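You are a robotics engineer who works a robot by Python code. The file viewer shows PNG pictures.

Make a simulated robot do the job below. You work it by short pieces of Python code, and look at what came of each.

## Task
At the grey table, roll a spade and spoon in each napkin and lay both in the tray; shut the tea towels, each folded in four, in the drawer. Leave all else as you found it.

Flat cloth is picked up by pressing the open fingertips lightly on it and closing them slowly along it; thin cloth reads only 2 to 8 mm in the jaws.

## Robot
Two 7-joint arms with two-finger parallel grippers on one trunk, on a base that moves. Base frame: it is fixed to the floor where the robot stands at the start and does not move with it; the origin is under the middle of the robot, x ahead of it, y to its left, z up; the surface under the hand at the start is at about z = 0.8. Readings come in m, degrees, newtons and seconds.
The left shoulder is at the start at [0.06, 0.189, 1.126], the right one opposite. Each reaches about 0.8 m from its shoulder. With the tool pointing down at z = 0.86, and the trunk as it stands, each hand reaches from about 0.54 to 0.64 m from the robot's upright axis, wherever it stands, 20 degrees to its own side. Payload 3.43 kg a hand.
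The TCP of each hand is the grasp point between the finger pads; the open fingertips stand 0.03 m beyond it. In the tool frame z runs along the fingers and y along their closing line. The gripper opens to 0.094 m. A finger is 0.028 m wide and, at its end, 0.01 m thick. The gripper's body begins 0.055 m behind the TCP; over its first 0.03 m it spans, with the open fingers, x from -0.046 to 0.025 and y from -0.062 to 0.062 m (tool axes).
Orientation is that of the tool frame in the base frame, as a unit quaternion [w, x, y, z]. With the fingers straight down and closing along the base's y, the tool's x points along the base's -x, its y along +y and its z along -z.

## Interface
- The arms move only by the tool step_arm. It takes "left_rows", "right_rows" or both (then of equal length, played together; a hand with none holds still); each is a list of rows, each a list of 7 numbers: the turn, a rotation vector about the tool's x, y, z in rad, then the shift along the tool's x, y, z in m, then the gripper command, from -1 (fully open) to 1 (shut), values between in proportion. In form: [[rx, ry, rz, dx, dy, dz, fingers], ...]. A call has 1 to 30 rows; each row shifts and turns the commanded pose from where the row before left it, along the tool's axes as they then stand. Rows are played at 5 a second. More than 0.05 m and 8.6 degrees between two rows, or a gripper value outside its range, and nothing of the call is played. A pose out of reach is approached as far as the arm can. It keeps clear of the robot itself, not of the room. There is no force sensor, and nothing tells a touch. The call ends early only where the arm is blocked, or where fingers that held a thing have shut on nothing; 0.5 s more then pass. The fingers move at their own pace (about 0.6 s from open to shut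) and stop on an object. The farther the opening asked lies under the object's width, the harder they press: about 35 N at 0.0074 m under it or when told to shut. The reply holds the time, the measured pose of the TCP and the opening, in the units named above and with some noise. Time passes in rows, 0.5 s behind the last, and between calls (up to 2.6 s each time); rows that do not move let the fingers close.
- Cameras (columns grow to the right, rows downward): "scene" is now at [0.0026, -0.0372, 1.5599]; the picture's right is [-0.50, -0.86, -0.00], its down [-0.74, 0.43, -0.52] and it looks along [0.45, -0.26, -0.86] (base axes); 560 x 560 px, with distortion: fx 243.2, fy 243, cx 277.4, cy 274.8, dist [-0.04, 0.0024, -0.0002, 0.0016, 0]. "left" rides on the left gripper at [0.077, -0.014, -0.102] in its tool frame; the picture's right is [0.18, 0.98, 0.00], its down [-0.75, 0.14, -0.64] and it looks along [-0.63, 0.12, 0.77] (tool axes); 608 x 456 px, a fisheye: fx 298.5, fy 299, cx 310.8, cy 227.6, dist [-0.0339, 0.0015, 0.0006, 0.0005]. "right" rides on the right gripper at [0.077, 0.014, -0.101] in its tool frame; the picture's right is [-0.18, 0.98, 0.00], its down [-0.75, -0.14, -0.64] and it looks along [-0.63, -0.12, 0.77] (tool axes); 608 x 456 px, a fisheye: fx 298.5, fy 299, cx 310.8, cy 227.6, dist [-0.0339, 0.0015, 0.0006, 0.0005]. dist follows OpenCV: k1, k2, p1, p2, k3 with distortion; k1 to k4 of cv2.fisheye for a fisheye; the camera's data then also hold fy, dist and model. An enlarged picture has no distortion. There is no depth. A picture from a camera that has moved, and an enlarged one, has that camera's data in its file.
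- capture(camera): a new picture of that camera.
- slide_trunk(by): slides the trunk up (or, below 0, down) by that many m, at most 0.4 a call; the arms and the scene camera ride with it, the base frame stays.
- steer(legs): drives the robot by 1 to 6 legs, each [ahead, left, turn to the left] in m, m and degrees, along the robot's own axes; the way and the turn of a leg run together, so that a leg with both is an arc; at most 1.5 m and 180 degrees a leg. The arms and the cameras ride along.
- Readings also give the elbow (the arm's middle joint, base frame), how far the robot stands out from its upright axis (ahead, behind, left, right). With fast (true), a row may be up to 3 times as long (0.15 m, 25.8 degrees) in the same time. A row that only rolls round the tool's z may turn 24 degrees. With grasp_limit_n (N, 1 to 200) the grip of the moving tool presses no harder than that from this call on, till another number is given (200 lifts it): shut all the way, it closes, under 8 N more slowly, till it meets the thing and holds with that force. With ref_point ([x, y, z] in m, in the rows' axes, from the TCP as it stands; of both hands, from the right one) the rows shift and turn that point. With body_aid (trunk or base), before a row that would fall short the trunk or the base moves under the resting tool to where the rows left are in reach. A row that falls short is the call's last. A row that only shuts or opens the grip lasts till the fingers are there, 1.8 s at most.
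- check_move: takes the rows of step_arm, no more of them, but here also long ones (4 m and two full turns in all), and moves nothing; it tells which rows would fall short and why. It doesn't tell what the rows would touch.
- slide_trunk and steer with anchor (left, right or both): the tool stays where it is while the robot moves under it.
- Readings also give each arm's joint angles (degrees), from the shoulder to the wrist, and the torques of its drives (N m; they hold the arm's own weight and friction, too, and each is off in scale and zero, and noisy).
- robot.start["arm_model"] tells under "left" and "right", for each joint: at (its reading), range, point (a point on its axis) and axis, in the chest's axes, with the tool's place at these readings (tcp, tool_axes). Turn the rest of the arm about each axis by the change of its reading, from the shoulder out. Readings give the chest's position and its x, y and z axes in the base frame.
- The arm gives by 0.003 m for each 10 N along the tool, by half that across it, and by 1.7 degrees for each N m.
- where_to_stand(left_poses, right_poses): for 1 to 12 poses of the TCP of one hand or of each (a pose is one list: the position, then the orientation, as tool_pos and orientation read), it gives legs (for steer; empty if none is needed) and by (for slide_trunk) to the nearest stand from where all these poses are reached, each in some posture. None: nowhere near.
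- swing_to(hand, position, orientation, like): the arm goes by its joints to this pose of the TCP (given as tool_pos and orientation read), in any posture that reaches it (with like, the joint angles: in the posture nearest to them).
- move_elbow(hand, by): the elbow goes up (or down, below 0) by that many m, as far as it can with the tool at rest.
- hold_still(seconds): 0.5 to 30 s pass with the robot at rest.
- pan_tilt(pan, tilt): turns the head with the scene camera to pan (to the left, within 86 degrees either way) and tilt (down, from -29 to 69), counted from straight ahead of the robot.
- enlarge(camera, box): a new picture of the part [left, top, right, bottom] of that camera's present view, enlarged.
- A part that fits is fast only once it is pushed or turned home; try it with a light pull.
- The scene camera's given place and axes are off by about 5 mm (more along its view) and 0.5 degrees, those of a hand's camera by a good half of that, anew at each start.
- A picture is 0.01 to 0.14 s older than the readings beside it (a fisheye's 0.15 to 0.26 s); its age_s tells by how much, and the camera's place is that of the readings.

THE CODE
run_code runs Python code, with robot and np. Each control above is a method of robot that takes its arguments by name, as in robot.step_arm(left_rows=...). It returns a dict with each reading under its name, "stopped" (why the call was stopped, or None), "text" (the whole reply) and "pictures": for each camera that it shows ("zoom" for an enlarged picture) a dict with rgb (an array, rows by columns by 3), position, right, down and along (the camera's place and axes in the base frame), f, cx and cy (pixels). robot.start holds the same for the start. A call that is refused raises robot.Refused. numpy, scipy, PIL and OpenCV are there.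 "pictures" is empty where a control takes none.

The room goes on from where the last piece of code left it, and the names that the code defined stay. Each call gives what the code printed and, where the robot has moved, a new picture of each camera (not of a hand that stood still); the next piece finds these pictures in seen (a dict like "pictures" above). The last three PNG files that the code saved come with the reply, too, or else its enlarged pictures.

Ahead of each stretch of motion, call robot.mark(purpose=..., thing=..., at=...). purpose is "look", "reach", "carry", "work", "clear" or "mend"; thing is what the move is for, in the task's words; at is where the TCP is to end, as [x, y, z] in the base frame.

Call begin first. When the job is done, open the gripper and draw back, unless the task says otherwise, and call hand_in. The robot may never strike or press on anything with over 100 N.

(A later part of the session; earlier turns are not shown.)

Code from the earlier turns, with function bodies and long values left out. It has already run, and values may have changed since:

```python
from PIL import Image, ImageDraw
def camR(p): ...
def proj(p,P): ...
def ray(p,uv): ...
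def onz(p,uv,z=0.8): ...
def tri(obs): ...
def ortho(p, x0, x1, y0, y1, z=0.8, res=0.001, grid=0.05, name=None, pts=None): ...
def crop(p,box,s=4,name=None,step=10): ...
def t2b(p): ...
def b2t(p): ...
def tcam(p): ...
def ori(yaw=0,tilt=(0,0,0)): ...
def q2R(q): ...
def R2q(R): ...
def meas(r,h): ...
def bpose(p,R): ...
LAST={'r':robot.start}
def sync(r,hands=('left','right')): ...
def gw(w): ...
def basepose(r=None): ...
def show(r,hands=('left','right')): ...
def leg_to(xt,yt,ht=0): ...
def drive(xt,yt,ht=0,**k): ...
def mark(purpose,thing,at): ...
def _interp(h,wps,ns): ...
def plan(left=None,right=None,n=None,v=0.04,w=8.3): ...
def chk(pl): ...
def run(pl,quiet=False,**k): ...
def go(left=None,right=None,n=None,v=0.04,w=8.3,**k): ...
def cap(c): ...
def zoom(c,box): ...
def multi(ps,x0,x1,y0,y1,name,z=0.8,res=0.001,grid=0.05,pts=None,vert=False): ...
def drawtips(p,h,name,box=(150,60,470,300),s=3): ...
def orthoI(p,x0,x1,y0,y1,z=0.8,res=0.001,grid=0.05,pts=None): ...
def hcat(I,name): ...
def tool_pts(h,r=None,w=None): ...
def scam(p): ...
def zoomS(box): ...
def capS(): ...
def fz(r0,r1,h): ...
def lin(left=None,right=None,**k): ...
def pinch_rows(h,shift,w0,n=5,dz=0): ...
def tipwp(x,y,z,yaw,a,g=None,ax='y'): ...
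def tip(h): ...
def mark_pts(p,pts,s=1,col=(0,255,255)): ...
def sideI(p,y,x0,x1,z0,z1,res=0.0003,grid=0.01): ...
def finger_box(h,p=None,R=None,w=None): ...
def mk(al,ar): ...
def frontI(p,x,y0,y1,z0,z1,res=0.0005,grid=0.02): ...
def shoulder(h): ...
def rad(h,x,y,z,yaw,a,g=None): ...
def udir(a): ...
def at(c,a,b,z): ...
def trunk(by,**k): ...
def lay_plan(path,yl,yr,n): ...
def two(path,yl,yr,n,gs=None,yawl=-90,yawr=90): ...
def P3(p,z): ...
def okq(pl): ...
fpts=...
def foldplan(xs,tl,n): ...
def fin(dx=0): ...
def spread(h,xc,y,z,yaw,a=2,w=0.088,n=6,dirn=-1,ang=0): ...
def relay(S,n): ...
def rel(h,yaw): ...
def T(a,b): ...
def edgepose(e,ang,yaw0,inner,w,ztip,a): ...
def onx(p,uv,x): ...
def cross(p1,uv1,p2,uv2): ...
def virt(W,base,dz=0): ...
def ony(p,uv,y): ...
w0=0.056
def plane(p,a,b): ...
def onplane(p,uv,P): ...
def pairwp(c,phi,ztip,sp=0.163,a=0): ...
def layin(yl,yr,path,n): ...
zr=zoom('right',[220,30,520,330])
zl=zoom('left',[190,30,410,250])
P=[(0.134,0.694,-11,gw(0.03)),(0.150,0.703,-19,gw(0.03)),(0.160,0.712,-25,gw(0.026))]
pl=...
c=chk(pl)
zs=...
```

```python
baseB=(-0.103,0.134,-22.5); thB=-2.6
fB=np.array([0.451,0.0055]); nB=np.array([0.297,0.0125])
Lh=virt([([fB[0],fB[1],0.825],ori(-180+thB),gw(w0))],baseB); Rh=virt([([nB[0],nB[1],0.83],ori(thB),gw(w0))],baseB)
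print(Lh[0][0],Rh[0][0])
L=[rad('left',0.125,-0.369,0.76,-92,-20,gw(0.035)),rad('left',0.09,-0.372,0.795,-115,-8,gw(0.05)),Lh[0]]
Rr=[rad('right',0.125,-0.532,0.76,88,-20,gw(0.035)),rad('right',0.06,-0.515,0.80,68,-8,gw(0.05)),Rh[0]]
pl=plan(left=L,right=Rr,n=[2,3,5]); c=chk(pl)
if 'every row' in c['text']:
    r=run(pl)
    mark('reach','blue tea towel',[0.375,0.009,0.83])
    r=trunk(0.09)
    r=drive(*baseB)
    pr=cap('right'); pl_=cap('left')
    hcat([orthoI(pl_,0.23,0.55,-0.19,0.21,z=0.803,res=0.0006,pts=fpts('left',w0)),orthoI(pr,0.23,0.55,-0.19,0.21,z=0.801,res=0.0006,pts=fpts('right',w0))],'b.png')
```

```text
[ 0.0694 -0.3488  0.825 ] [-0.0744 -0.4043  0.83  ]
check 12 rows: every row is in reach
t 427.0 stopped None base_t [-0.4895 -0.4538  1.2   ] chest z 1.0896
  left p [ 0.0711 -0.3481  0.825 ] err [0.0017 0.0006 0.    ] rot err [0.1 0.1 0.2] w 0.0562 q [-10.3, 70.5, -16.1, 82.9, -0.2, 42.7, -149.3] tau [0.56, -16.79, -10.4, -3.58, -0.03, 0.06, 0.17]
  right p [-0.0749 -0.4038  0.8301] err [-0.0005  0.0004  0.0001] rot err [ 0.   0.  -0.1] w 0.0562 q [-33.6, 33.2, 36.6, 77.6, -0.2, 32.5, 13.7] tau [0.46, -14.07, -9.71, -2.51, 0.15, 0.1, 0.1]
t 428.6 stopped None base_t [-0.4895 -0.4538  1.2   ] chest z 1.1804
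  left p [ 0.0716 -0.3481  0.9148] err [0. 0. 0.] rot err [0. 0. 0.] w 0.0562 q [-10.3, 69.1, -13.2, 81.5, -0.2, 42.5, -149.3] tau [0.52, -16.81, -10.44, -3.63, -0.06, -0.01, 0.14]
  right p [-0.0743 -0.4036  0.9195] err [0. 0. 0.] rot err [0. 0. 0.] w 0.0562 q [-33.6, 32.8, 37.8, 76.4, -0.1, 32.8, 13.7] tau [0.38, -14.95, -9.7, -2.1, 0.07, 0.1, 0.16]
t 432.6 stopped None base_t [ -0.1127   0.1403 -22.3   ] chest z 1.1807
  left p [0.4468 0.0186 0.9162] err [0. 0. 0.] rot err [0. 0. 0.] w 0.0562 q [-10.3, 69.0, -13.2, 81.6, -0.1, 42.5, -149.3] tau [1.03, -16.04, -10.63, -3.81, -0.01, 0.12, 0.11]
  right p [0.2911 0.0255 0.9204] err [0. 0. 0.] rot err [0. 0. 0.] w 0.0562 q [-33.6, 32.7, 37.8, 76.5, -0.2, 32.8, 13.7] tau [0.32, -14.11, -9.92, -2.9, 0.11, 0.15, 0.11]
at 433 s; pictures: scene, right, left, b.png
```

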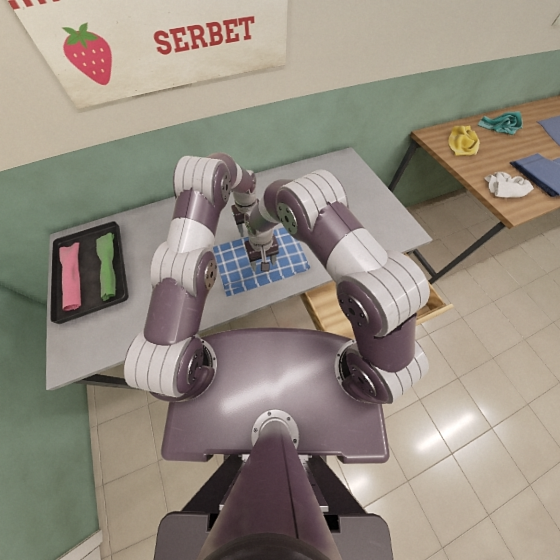

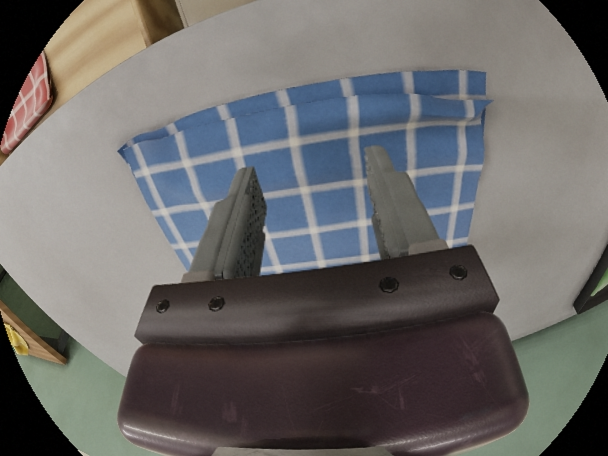

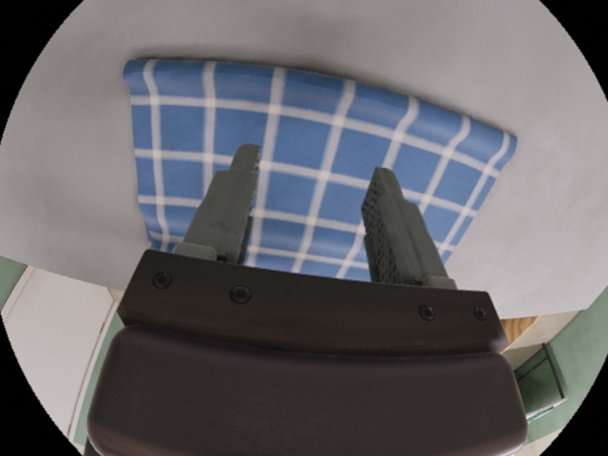

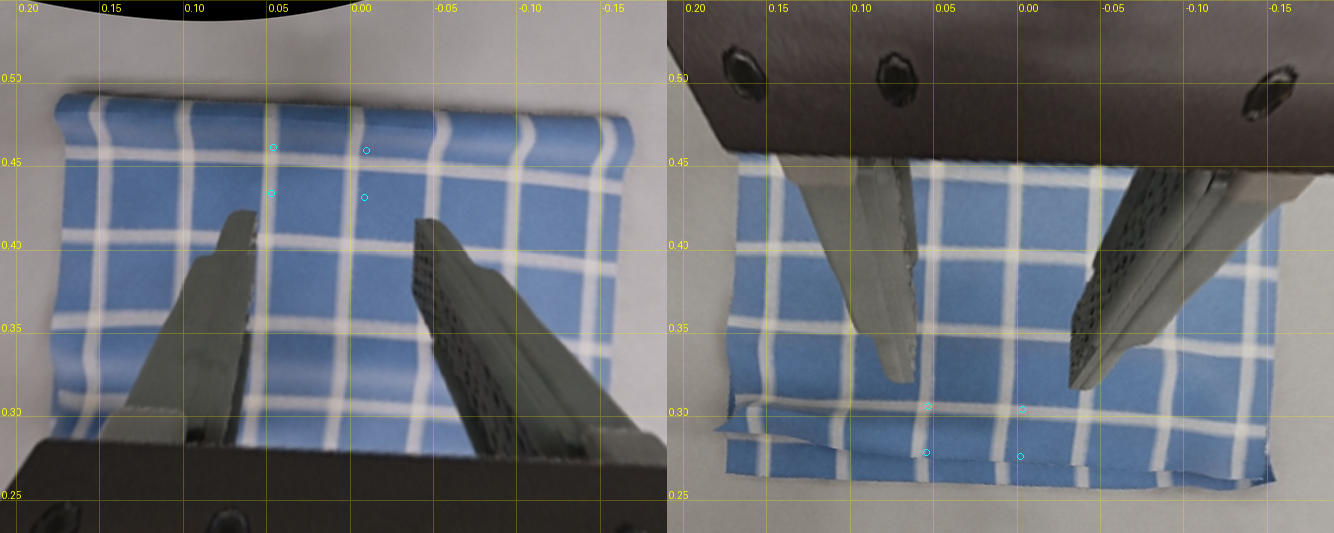

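```python
fB=np.array([0.468,0.003]); nB=np.array([0.296,0.0102]); thB=-2.4
pl=plan(left=[(P3(fB,0.856),ori(-180+thB),gw(w0)),(P3(fB,0.8272),None,None)],right=[(P3(nB,0.857),ori(thB),gw(w0)),(P3(nB,0.8296),None,None)],n=[3,4]); c=chk(pl)
r0=LAST['r']
if 'every row' in c['text']:
    r=run(pl); print(fz(r0,r,'left'),fz(r0,r,'right'))
    zr=zoom('right',[200,60,420,280]); zl=zoom('left',[200,60,420,280])
    hcat([Image.fromarray(zl['rgb']),Image.fromarray(zr['rgb'])],'a.png')
```

```text
check 7 rows: every row is in reach
t 434.5 stopped None base_t [ -0.1127   0.1403 -22.4   ] chest z 1.1808
  left p [0.4689 0.0032 0.8295] err [0.0009 0.0002 0.0023] rot err [ 0.1 -0.1 -0.2] w 0.0562 q [-10.4, 86.0, -12.4, 61.9, -0.2, 44.5, -149.5] tau [0.43, -14.27, -8.71, -3.01, -0.09, -0.06, 0.05]
  right p [0.2962 0.0106 0.8313] err [0.0002 0.0004 0.0017] rot err [-0.1  0.1 -0. ] w 0.0562 q [-31.4, 47.1, 39.0, 67.9, -0.2, 25.9, 11.5] tau [0.49, -13.47, -8.23, -2.09, 0.15, -0.18, 0.1]
[3.3 5.1 3.7] [1.5 5.4 5.4]
at 434 s; pictures: scene, right, left, a.png
```

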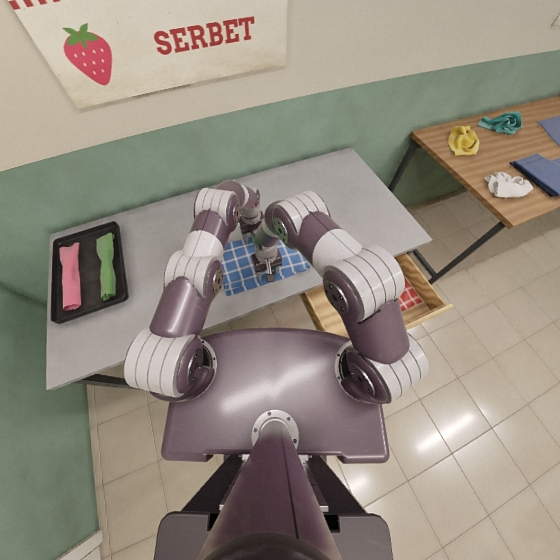

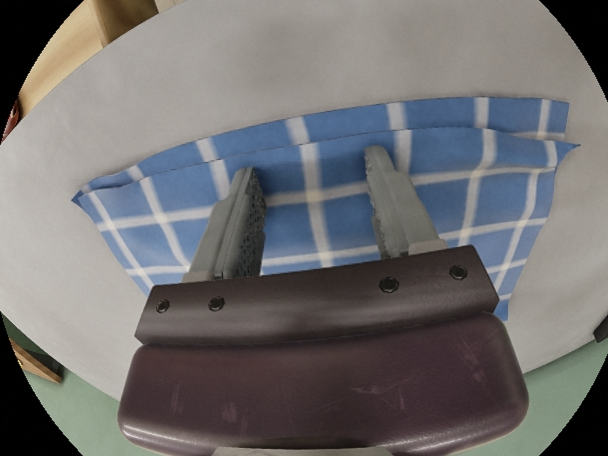

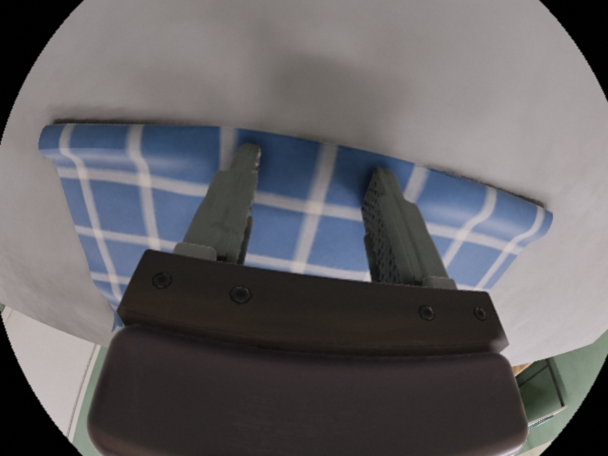

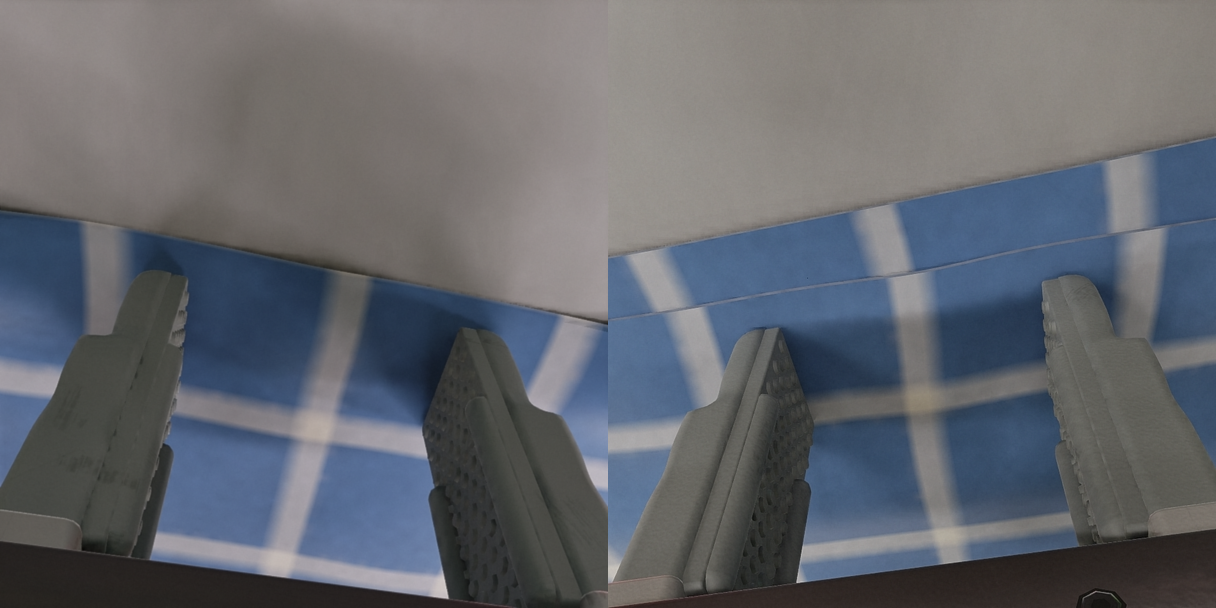

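```python
r=run(lin(left=pinch_rows('left',[0,0,0],w0,9,dz=-0.0012),right=pinch_rows('right',[0,0,0],w0,9,dz=-0.0003))); print(fz(r0,r,'left'),fz(r0,r,'right'))
zr=zoom('right',[200,60,420,280]); zl=zoom('left',[200,60,420,280])
hcat([Image.fromarray(zl['rgb']),Image.fromarray(zr['rgb'])],'a.png')
```

```text
t 437.8 stopped None base_t [ -0.1127   0.1403 -22.3   ] chest z 1.1806
  left p [0.4694 0.003  0.8296] err [0.0014 0.     0.0036] rot err [ 0.  0. -0.] w 0.0023 q [-10.4, 86.1, -12.4, 61.6, 0.0, 44.8, -149.7] tau [0.5, -13.21, -7.89, -2.14, -0.02, -0.15, 0.16]
  right p [0.2971 0.0107 0.8313] err [0.0011 0.0005 0.002 ] rot err [-0.1 -0.2 -0. ] w 0.0042 q [-31.4, 47.1, 39.0, 68.0, -0.4, 25.8, 11.8] tau [0.65, -13.4, -7.2, -0.97, -0.01, 0.15, 0.14]
[5.3 7.2 7.7] [ 1.7  8.7 12.8]
at 438 s; pictures: scene, right, left, a.png
```

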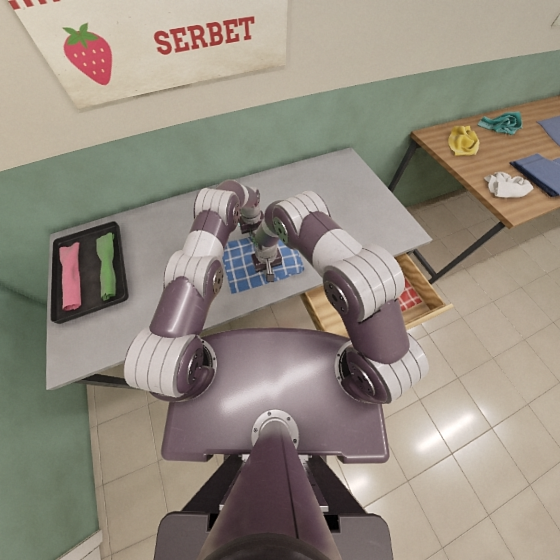

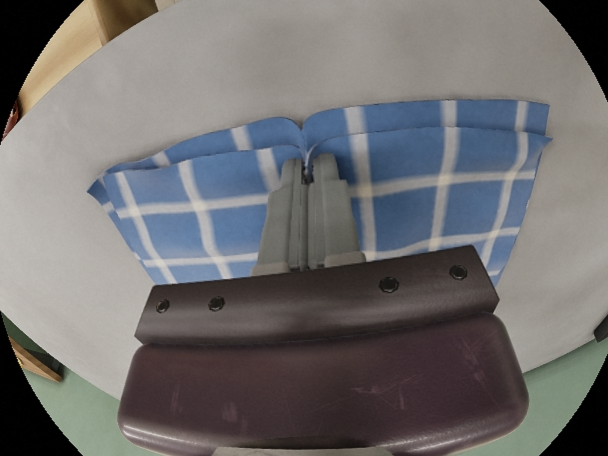

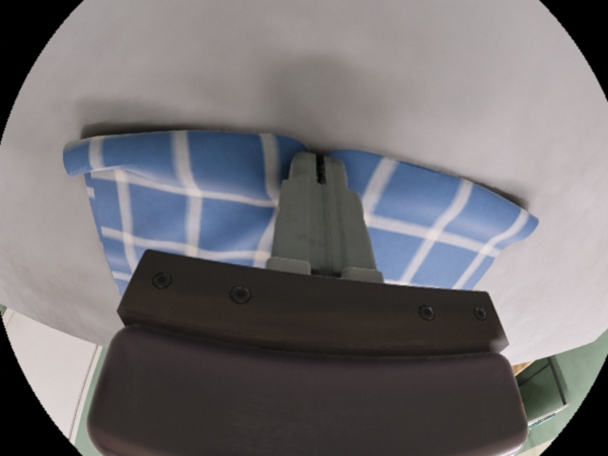

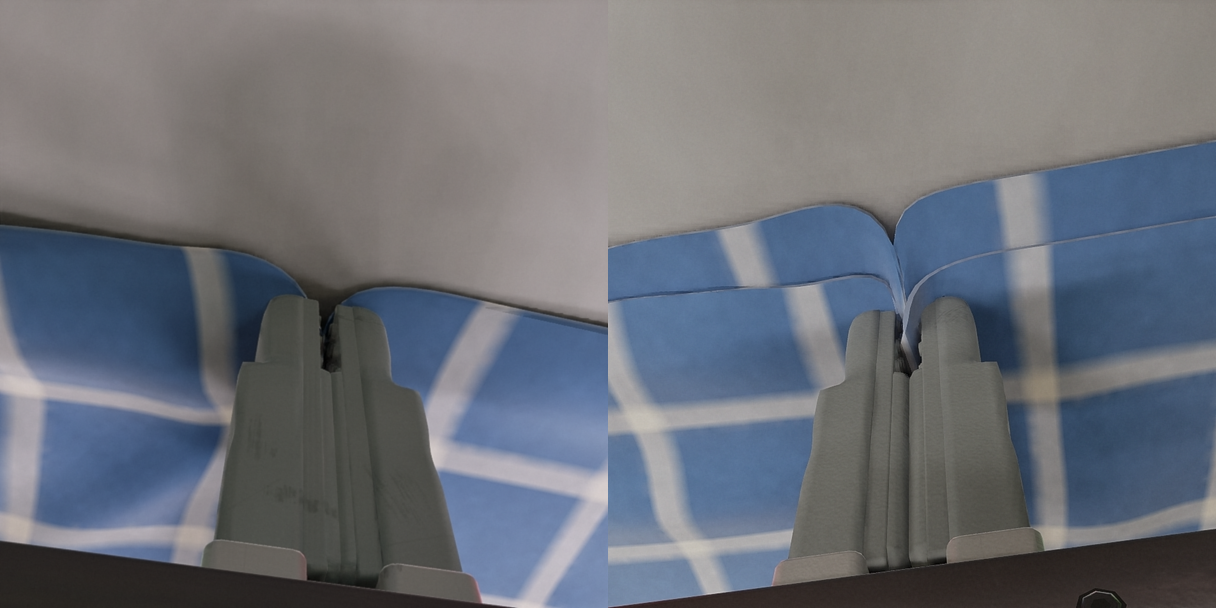

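```python
mark('work','blue tea towel',[0.37,0.007,1.02])
pl=plan(left=[(P3(fB-[0.001,0],0.85),ori(-180+thB),1),rad('left',fB[0]-0.003,fB[1],0.885,-180+thB,-3,1)],right=[(P3(nB,0.851),ori(thB),1),(P3(nB,0.916),ori(thB),1)],n=[3,3]); c=chk(pl)
if 'every row' in c['text']:
    r=run(pl)
    zr=zoom('right',[170,30,450,310]); zl=zoom('left',[170,30,450,310])
    hcat([Image.fromarray(zl['rgb']),Image.fromarray(zr['rgb'])],'a.png')
```

```text
check 6 rows: every row is in reach
t 440.0 stopped None base_t [ -0.1127   0.1403 -22.3   ] chest z 1.1804
  left p [0.4647 0.004  0.9147] err [ 0.001   0.0001 -0.0003] rot err [-0.1 -0.1 -0.2] w 0.0023 q [-10.6, 70.1, -11.5, 76.4, 0.0, 41.8, -149.5] tau [0.24, -17.43, -10.64, -3.88, -0.02, -0.09, 0.16]
  right p [0.2966 0.0107 0.9153] err [ 0.0006  0.0005 -0.0007] rot err [ 0.1  0.2 -0. ] w 0.0042 q [-31.4, 34.1, 37.3, 75.7, 0.1, 32.9, 11.3] tau [0.5, -14.4, -9.62, -2.71, 0.09, 0.1, 0.13]
at 440 s; pictures: scene, right, left, a.png
```

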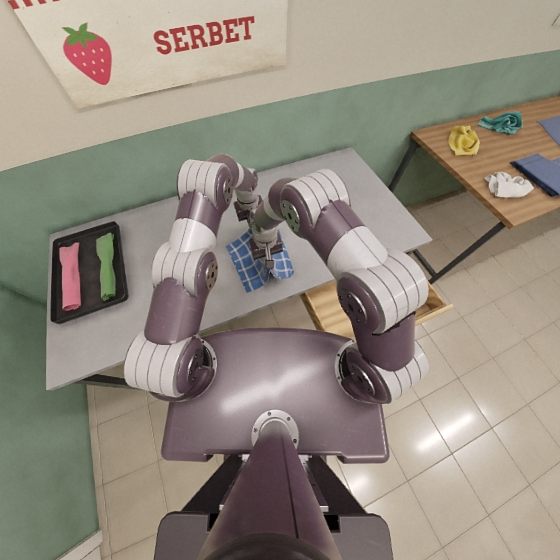

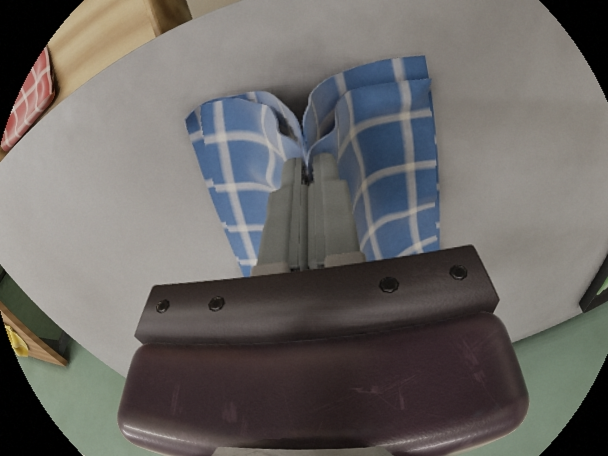

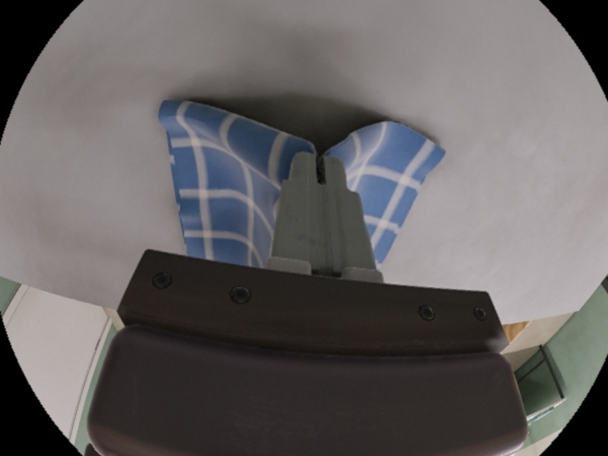

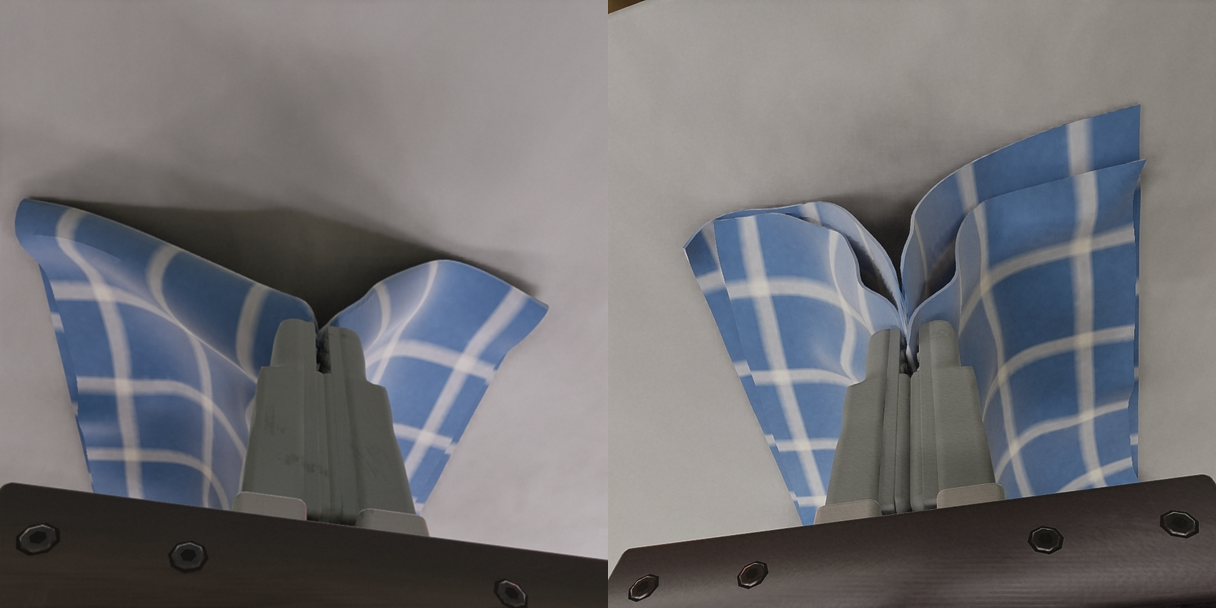

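```python
b=basepose(); cend=np.array(b[:2])+0.33*udir(b[2])[:2]; print(cend); sp=0.168
W=[pairwp((0.37,0.007),90,0.945,sp,a=-4),pairwp((0.335,0.008),72,0.988,sp,a=-4),pairwp((0.27,0.011),47,0.988,sp),pairwp(cend,-b[2],0.978,sp)]
pl=plan(left=[w[0] for w in W],right=[w[1] for w in W],n=[3,3,4,4]); c=chk(pl)
print(np.round(np.linalg.norm(pl['left'][1]-pl['right'][1],axis=1),3))
if 'every row' in c['text']:
    r=run(pl)
    zr=zoom('right',[170,30,450,310]); zl=zoom('left',[170,30,450,310])
    hcat([Image.fromarray(zl['rgb']),Image.fromarray(zr['rgb'])],'a.png')
    zs=zoomS([225,240,335,350]); Image.fromarray(zs['rgb']).save('b.png')
```

```text
[0.1926 0.0151]
check 14 rows: every row is in reach
[0.168 0.168 0.168 0.168 0.168 0.168 0.169 0.169 0.168 0.168 0.168 0.167 0.166 0.167 0.168]
t 443.4 stopped None base_t [ -0.1127   0.1403 -22.3   ] chest z 1.1804
  left p [0.2245 0.0924 1.0078] err [ 0.0001 -0.0004 -0.0002] rot err [ 0.3  0.  -0.1] w 0.0023 q [-22.0, 23.6, 1.4, 134.9, -0.6, 20.3, -67.4] tau [0.91, -8.29, -6.96, -2.21, 0.02, 0.12, 0.13]
  right p [ 0.1612 -0.0625  1.0072] err [ 0.0005  0.0002 -0.0008] rot err [ 0.2 -0.  -0.1] w 0.0038 q [-21.0, -1.6, 43.4, 109.9, 0.2, 28.3, -69.2] tau [0.45, -8.16, -8.49, -2.13, 0.0, 0.16, 0.11]
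at 444 s; pictures: scene, right, left, a.png, b.png
```

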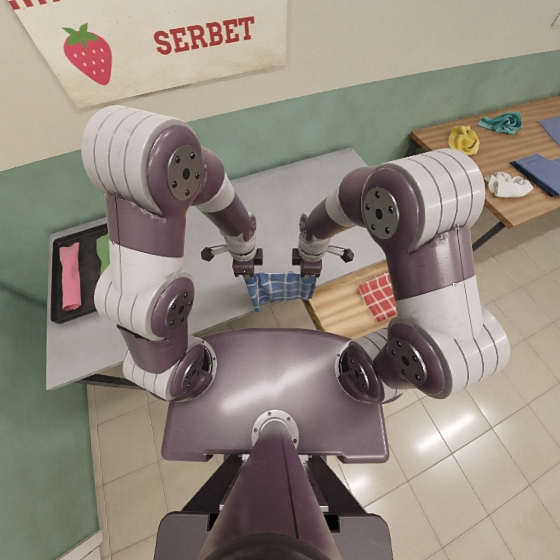

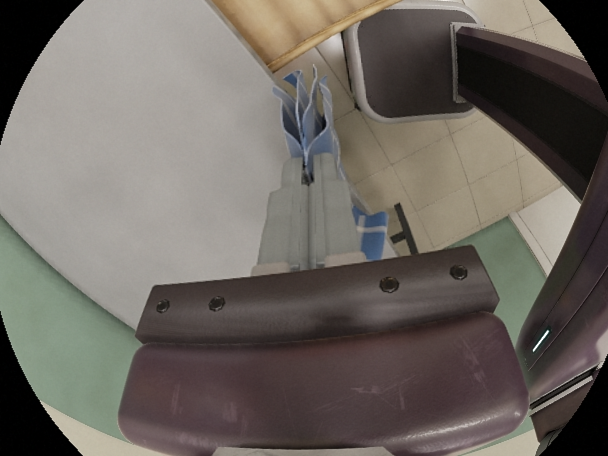

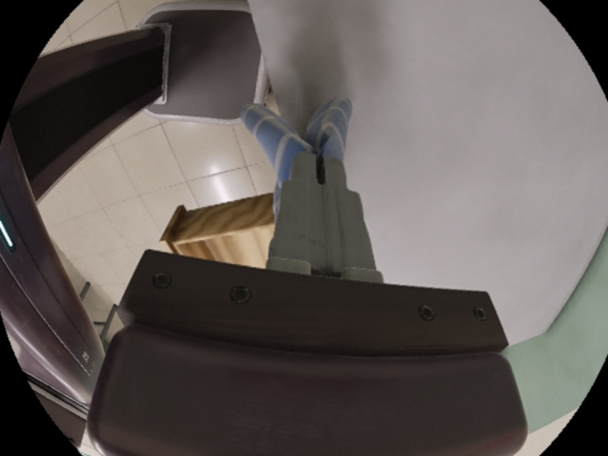

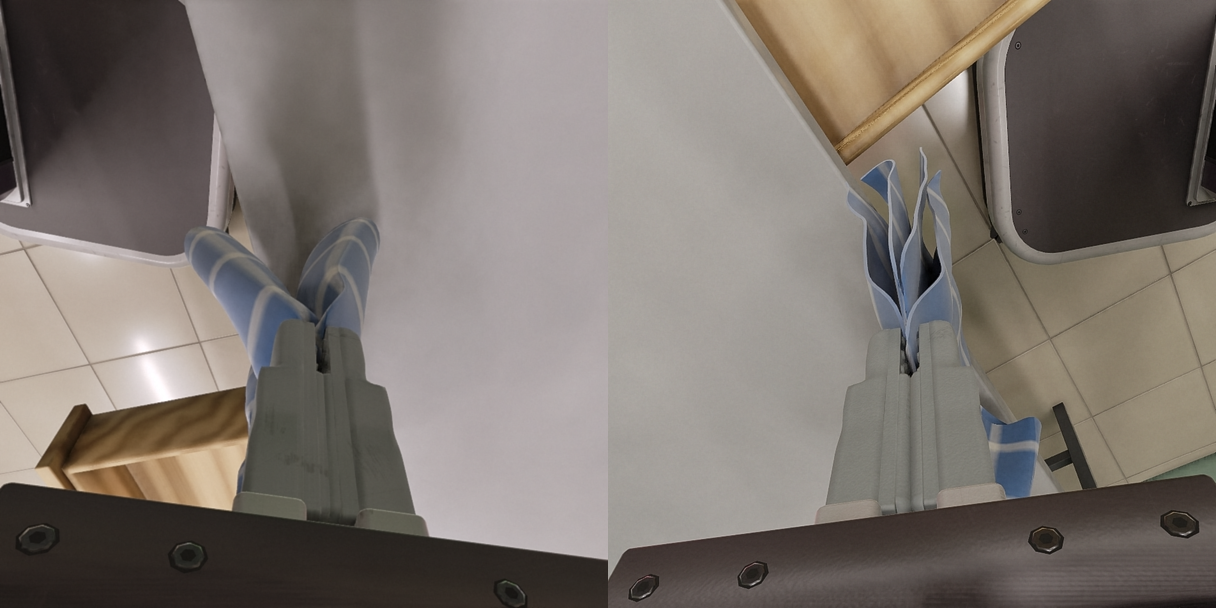

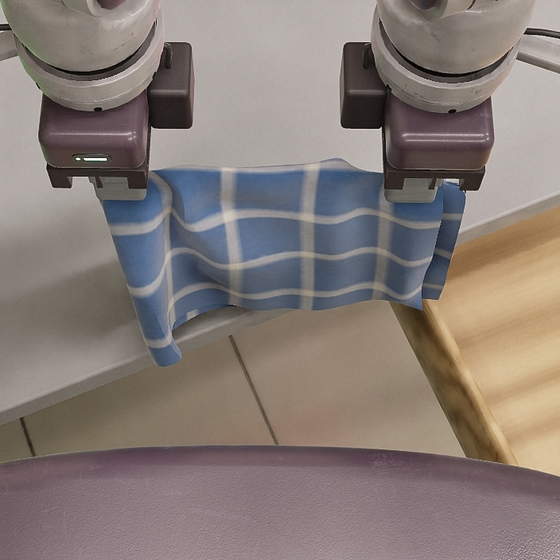

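```python
mark('carry','blue tea towel',[0.125,-0.231,0.72])
r=drive(-0.485,-0.231,0)
r=trunk(-0.09)
print(tip('left'),tip('right'))
ylb,yrb=-0.146,-0.3165
path=[(-0.125,0.853,0),(-0.05,0.815,0),(0.02,0.788,0)]
end=[(0.078,0.783,0),(0.112,0.745,-3),(0.125,0.712,-8),(0.127,0.690,-9)]
c=chk(layin(ylb,yrb,path+end,[2,3,3,3,3,2,2]))
if 'every row' in c['text']:
    r=run(layin(ylb,yrb,path,[2,3,3]))
    zs=zoomS([215,220,345,330]); Image.fromarray(zs['rgb']).save('b.png')
```

```text
t 447.1 stopped None base_t [-0.4816 -0.2449  0.6   ] chest z 1.1803
  left p [-0.1596 -0.161   1.0086] err [0. 0. 0.] rot err [0. 0. 0.] w 0.0023 q [-21.9, 23.6, 1.4, 134.9, -0.6, 20.3, -67.5] tau [1.03, -8.68, -6.66, -2.05, -0.03, 0.05, 0.18]
  right p [-0.1575 -0.3285  1.0079] err [0. 0. 0.] rot err [0. 0. 0.] w 0.0038 q [-21.1, -1.6, 43.4, 109.8, 0.2, 28.3, -69.0] tau [0.13, -7.89, -8.51, -2.42, 0.03, 0.08, 0.06]
t 448.8 stopped None base_t [-0.4865 -0.2437  0.6   ] chest z 1.0907
  left p [-0.1582 -0.1586  0.9182] err [0. 0. 0.] rot err [0. 0. 0.] w 0.0023 q [-21.9, 23.6, 1.3, 134.9, -0.6, 20.3, -67.5] tau [0.46, -8.14, -6.59, -2.11, -0.04, 0.02, 0.18]
  right p [-0.1556 -0.3266  0.9177] err [0. 0. 0.] rot err [0. 0. 0.] w 0.0038 q [-21.0, -1.8, 43.8, 109.6, 0.2, 28.4, -69.2] tau [0.25, -7.61, -8.04, -2.27, -0.02, 0.0, 0.05]
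[-0.1582 -0.1584  0.8882] [-0.1556 -0.3265  0.8877]
check 18 rows: every row is in reach
t 451.0 stopped None base_t [-0.4865 -0.2437  0.6   ] chest z 1.0906
  left p [ 0.0204 -0.1456  0.8177] err [ 0.0004  0.0004 -0.0003] rot err [ 0.3  0.2 -0. ] w 0.0023 q [-12.2, 57.5, -1.9, 93.1, -0.3, 31.4, -78.2] tau [0.49, -15.49, -9.34, -2.62, -0.11, 0.03, 0.21]
  right p [ 0.0196 -0.3167  0.8176] err [-0.0004 -0.0002 -0.0004] rot err [ 0.1  0.1 -0.1] w 0.0038 q [-14.0, 40.5, 34.2, 68.5, 0.2, 36.7, -75.4] tau [0.1, -16.38, -9.63, -2.35, -0.08, 0.0, 0.13]
at 451 s; pictures: scene, right, left, b.png
```

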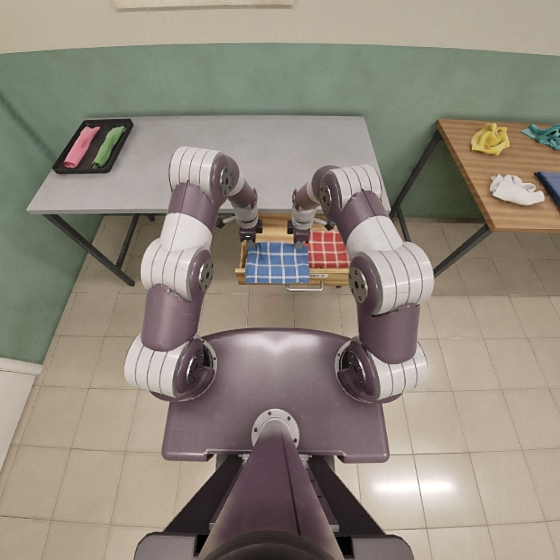

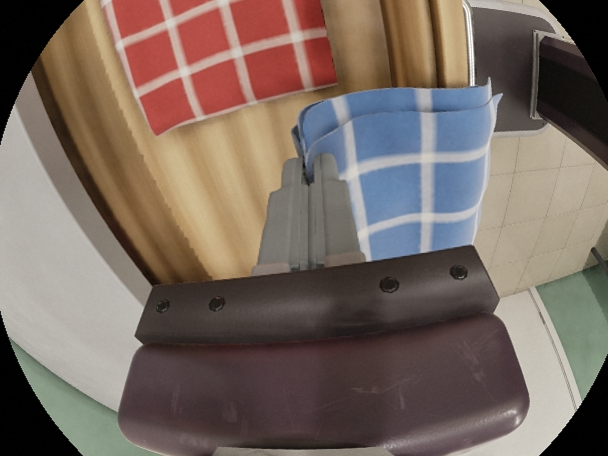

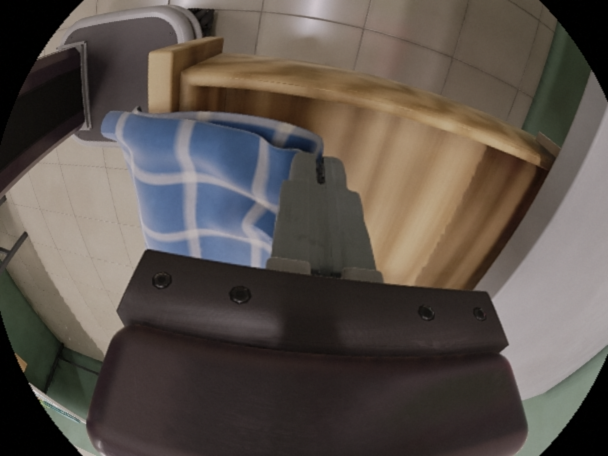

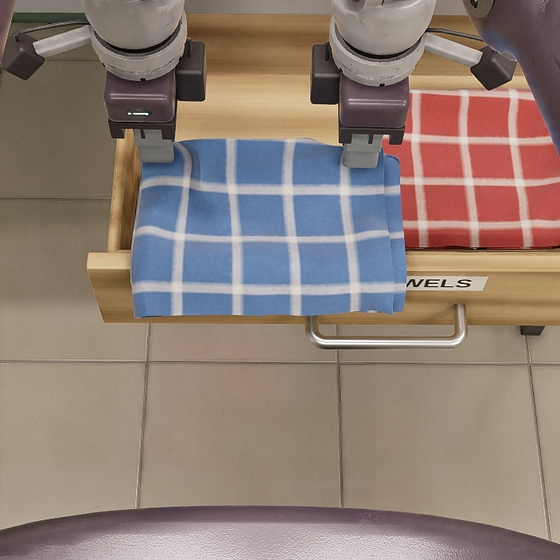

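```python
print('blue sides',onz(zs,(131,270),0.775),onz(zs,(405,260),0.775),'wall',onz(zs,(121,248),0.757))
pr=cap('right'); print('red left edge',onz(pr,(157,135),0.682),onz(pr,(336,85),0.682))
r=run(layin(-0.144,-0.3145,[(0.083,0.784,0)],[4]))
zs=zoomS([215,215,345,320]); Image.fromarray(zs['rgb']).save('b.png')
```

```text
blue sides [[-0.0875 -0.1309  0.775 ]] [[-0.0757 -0.3542  0.775 ]] wall [[-0.0569 -0.1181  0.757 ]]
red left edge [[ 0.1594 -0.3353  0.682 ]] [[-0.0057 -0.3398  0.682 ]]
t 452.8 stopped None base_t [-0.4865 -0.2437  0.6   ] chest z 1.0906
  left p [ 0.0836 -0.1437  0.814 ] err [ 0.0006  0.0003 -0.    ] rot err [ 0.1  0.2 -0. ] w 0.0023 q [-10.6, 68.5, -6.4, 74.3, -0.2, 43.7, -79.9] tau [0.49, -17.28, -10.45, -3.62, -0.12, 0.02, 0.21]
  right p [ 0.0829 -0.3143  0.8143] err [-0.0001  0.0002  0.0003] rot err [ 0.1  0.1 -0.1] w 0.0038 q [-12.5, 55.2, 24.2, 52.8, 0.2, 47.7, -76.9] tau [0.75, -18.37, -10.3, -3.03, 0.04, 0.05, -0.02]
at 453 s; pictures: scene, right, left, b.png
```

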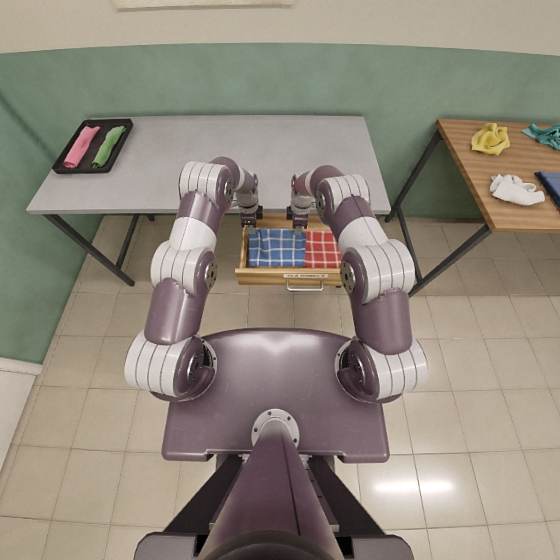

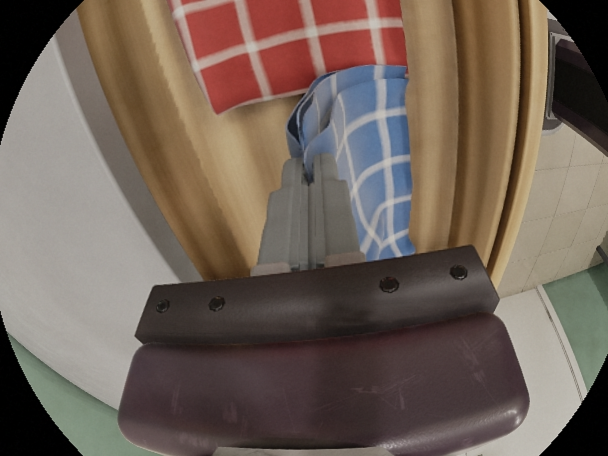

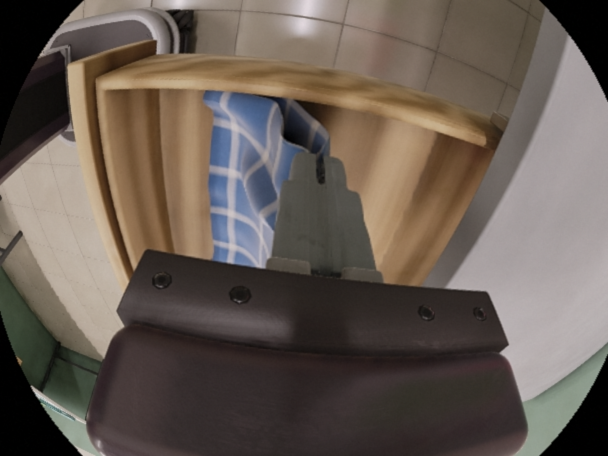

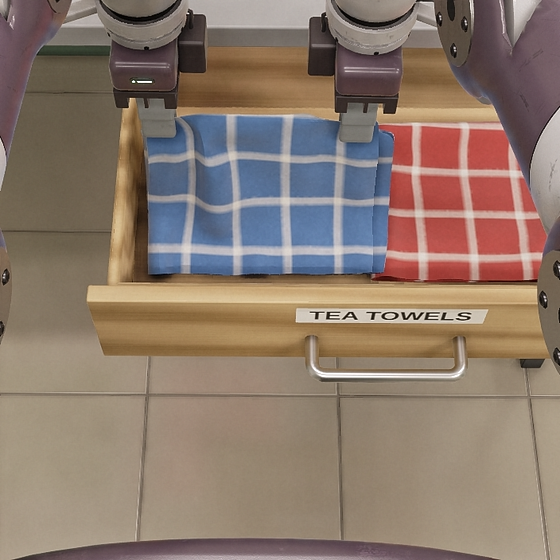

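```python
ylb,yrb=-0.145,-0.3155
pl=layin(ylb,yrb,[(0.112,0.745,-3),(0.126,0.713,-9),(0.128,0.692,-10)],[3,2,2]); c=chk(pl)
if 'every row' in c['text']:
    r=run(pl)
    mark('clear','blue tea towel',[0.09,-0.23,0.80])
    P=[(0.134,0.696,-13,gw(0.03)),(0.149,0.704,-21,gw(0.03)),(0.158,0.713,-26,gw(0.026))]
    pl=plan(left=[rad('left',x,ylb,z,-90,a,g) for x,z,a,g in P],right=[rad('right',x,yrb,z,90,a,g) for x,z,a,g in P],n=[2,2,2]); c=chk(pl)
    if 'every row' in c['text']: r=run(pl)
    zs=zoomS([230,210,360,295]); Image.fromarray(zs['rgb']).save('b.png')
```

```text
check 7 rows: every row is in reach
t 454.6 stopped None base_t [-0.4865 -0.2437  0.6   ] chest z 1.0906
  left p [ 0.1227 -0.1445  0.7214] err [-0.0002 -0.0004 -0.0001] rot err [ 0.  -0.1  0. ] w 0.0023 q [-10.0, 82.2, -4.2, 62.6, -0.1, 29.2, -80.6] tau [1.01, -17.77, -10.35, -3.35, 0.0, -0.18, 0.1]
  right p [ 0.1221 -0.3161  0.7218] err [-0.0008  0.0005  0.0003] rot err [-0.1  0.   0. ] w 0.0038 q [-11.5, 71.3, 23.0, 41.6, -0.3, 34.0, -77.7] tau [0.72, -18.65, -10.34, -3.45, -0.02, -0.08, 0.09]
check 6 rows: every row is in reach
t 456.5 stopped None base_t [-0.4865 -0.2437  0.6   ] chest z 1.0906
  left p [ 0.1452 -0.1433  0.7402] err [ 0.0002 -0.0003  0.0002] rot err [-0.2  0.3  0. ] w 0.0274 q [-9.4, 74.9, 0.6, 72.9, 1.4, 5.7, -82.6] tau [0.52, -16.77, -10.72, -3.56, -0.05, -0.38, 0.17]
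  right p [ 0.1448 -0.3179  0.7396] err [-0.0003  0.0002 -0.0004] rot err [-0.1  0.1  0. ] w 0.0274 q [-10.9, 61.6, 32.7, 48.4, -1.0, 11.3, -77.6] tau [0.46, -18.14, -10.05, -3.17, 0.05, -0.48, 0.08]
at 457 s; pictures: scene, right, left, b.png
```

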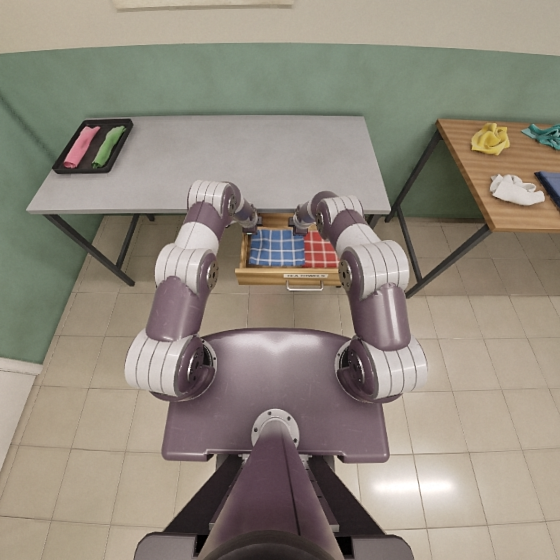

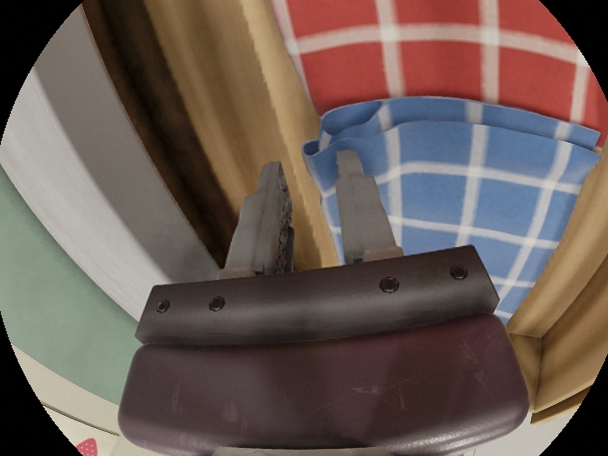

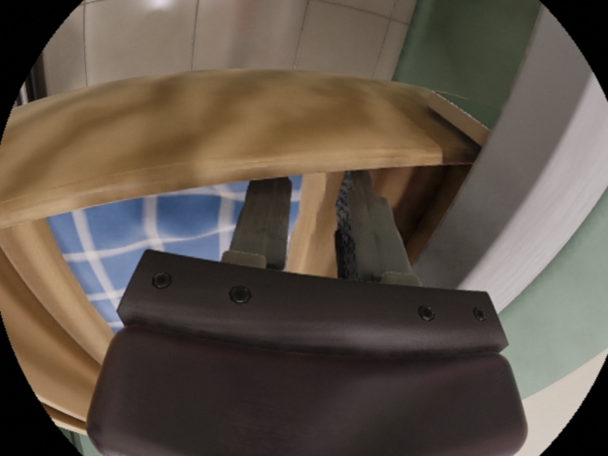

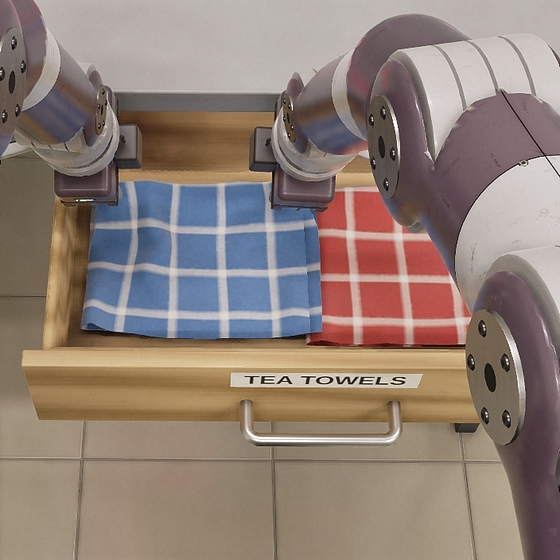

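```python
L=[rad('left',0.122,ylb,0.76,-90,-21,gw(0.035)),rad('left',0.06,-0.15,0.83,-90,-12,gw(0.05))]
Rr=[rad('right',0.122,yrb,0.76,90,-21,gw(0.03)),rad('right',0.03,-0.38,0.82,90,-20,gw(0.02))]
pl=plan(left=L,right=Rr,n=[2,3]); c=chk(pl)
if 'every row' in c['text']:
    r=run(pl)
    pr=cap('right'); pl_=cap('left')
    zs=zoomS([230,210,360,295]); Image.fromarray(zs['rgb']).save('a.png')
    hcat([orthoI(pl_,-0.08,0.22,-0.40,-0.08,z=0.685,res=0.0006),orthoI(pr,-0.08,0.22,-0.60,-0.10,z=0.685,res=0.0006)],'b.png')
```

```text
check 6 rows: every row is in reach
t 458.2 stopped None base_t [-0.4865 -0.2437  0.6   ] chest z 1.0905
  left p [ 0.0541 -0.1492  0.859 ] err [ 0.0002 -0.0004 -0.0003] rot err [-0.2  0.1  0.2] w 0.0502 q [-11.7, 49.5, 1.7, 95.0, 0.4, 21.8, -79.0] tau [0.49, -14.16, -10.16, -3.64, 0.05, -0.1, 0.11]
  right p [ 0.0196 -0.3809  0.8475] err [-0.0002  0.0003 -0.0007] rot err [0.  0.2 0. ] w 0.0201 q [-6.1, 21.5, 46.6, 84.5, -0.9, 7.4, -82.4] tau [0.52, -12.61, -10.03, -2.5, 0.05, -0.26, 0.16]
at 458 s; pictures: scene, right, left, a.png, b.png
```

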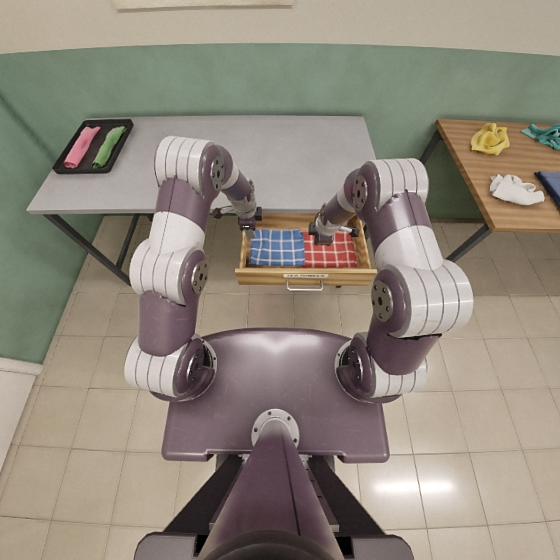

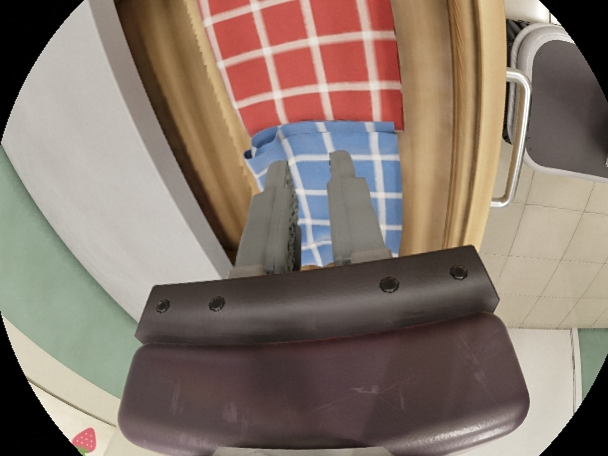

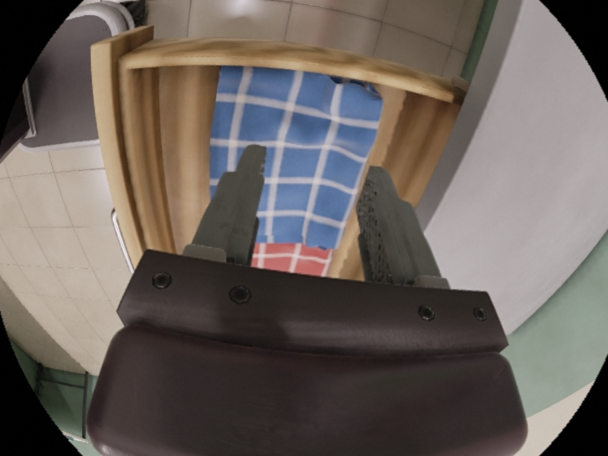

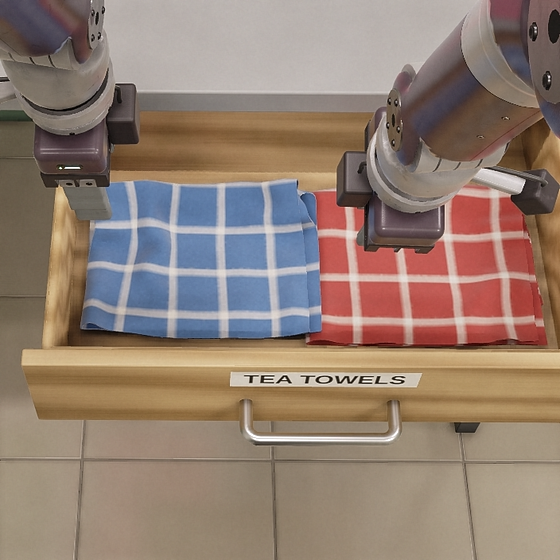

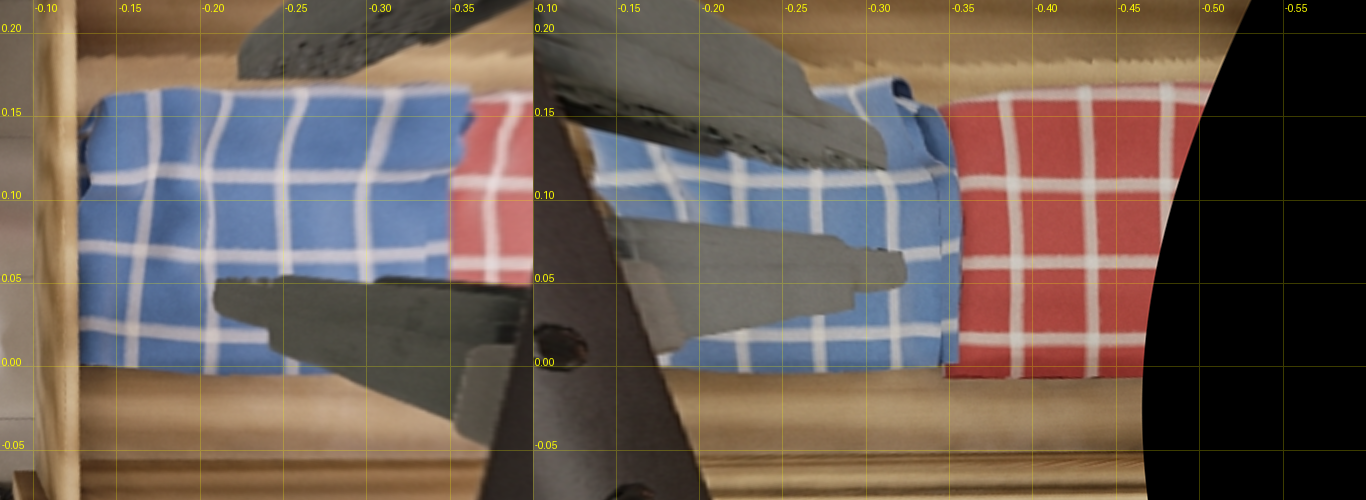

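```python
for a,q in [((134,223),(0.114,-0.171)),((128,268),(0.068,-0.166)),((121,309),(0.023,-0.161)),((174,228),(0.114,-0.205)),((222,230),(0.113,-0.25)),((270,228),(0.112,-0.297)),((130,183),(0.16,-0.172)),((221,185),(0.162,-0.26)),((265,184),(0.163,-0.315))]:
    print(tri([(zs,a),(pl_,tuple(proj(pl_,np.array([q[0],q[1],0.685]))))]))
```

```text
(array([ 0.1147, -0.171 ,  0.6912]), [array([-2. ,  2.7]), array([2.2, 2.5])])
(array([ 0.0693, -0.1676,  0.6836]), [array([-1.1,  1. ]), array([0.9, 1.1])])
(array([ 0.0238, -0.1629,  0.6827]), [array([-1.2,  0.8]), array([0.7, 1.1])])
(array([ 0.1187, -0.2101,  0.6787]), [array([-1.4,  2.3]), array([1.7, 1.7])])
(array([ 0.1184, -0.2578,  0.6764]), [array([-1.2,  2.3]), array([1.6, 1.5])])
(array([ 0.1175, -0.3047,  0.6797]), [array([-1.5,  3.5]), array([2.3, 2. ])])
(array([ 0.1535, -0.1667,  0.7035]), [array([-1.4,  2.9]), array([2.4, 2.2])])
(array([ 0.1611, -0.2567,  0.6923]), [array([-0.9,  2.7]), array([1.9, 1.5])])
(array([ 0.1556, -0.3001,  0.7028]), [array([-0.6,  1.9]), array([1.3, 0.9])])
at 458 s; pictures: none, as the robot has not moved
```

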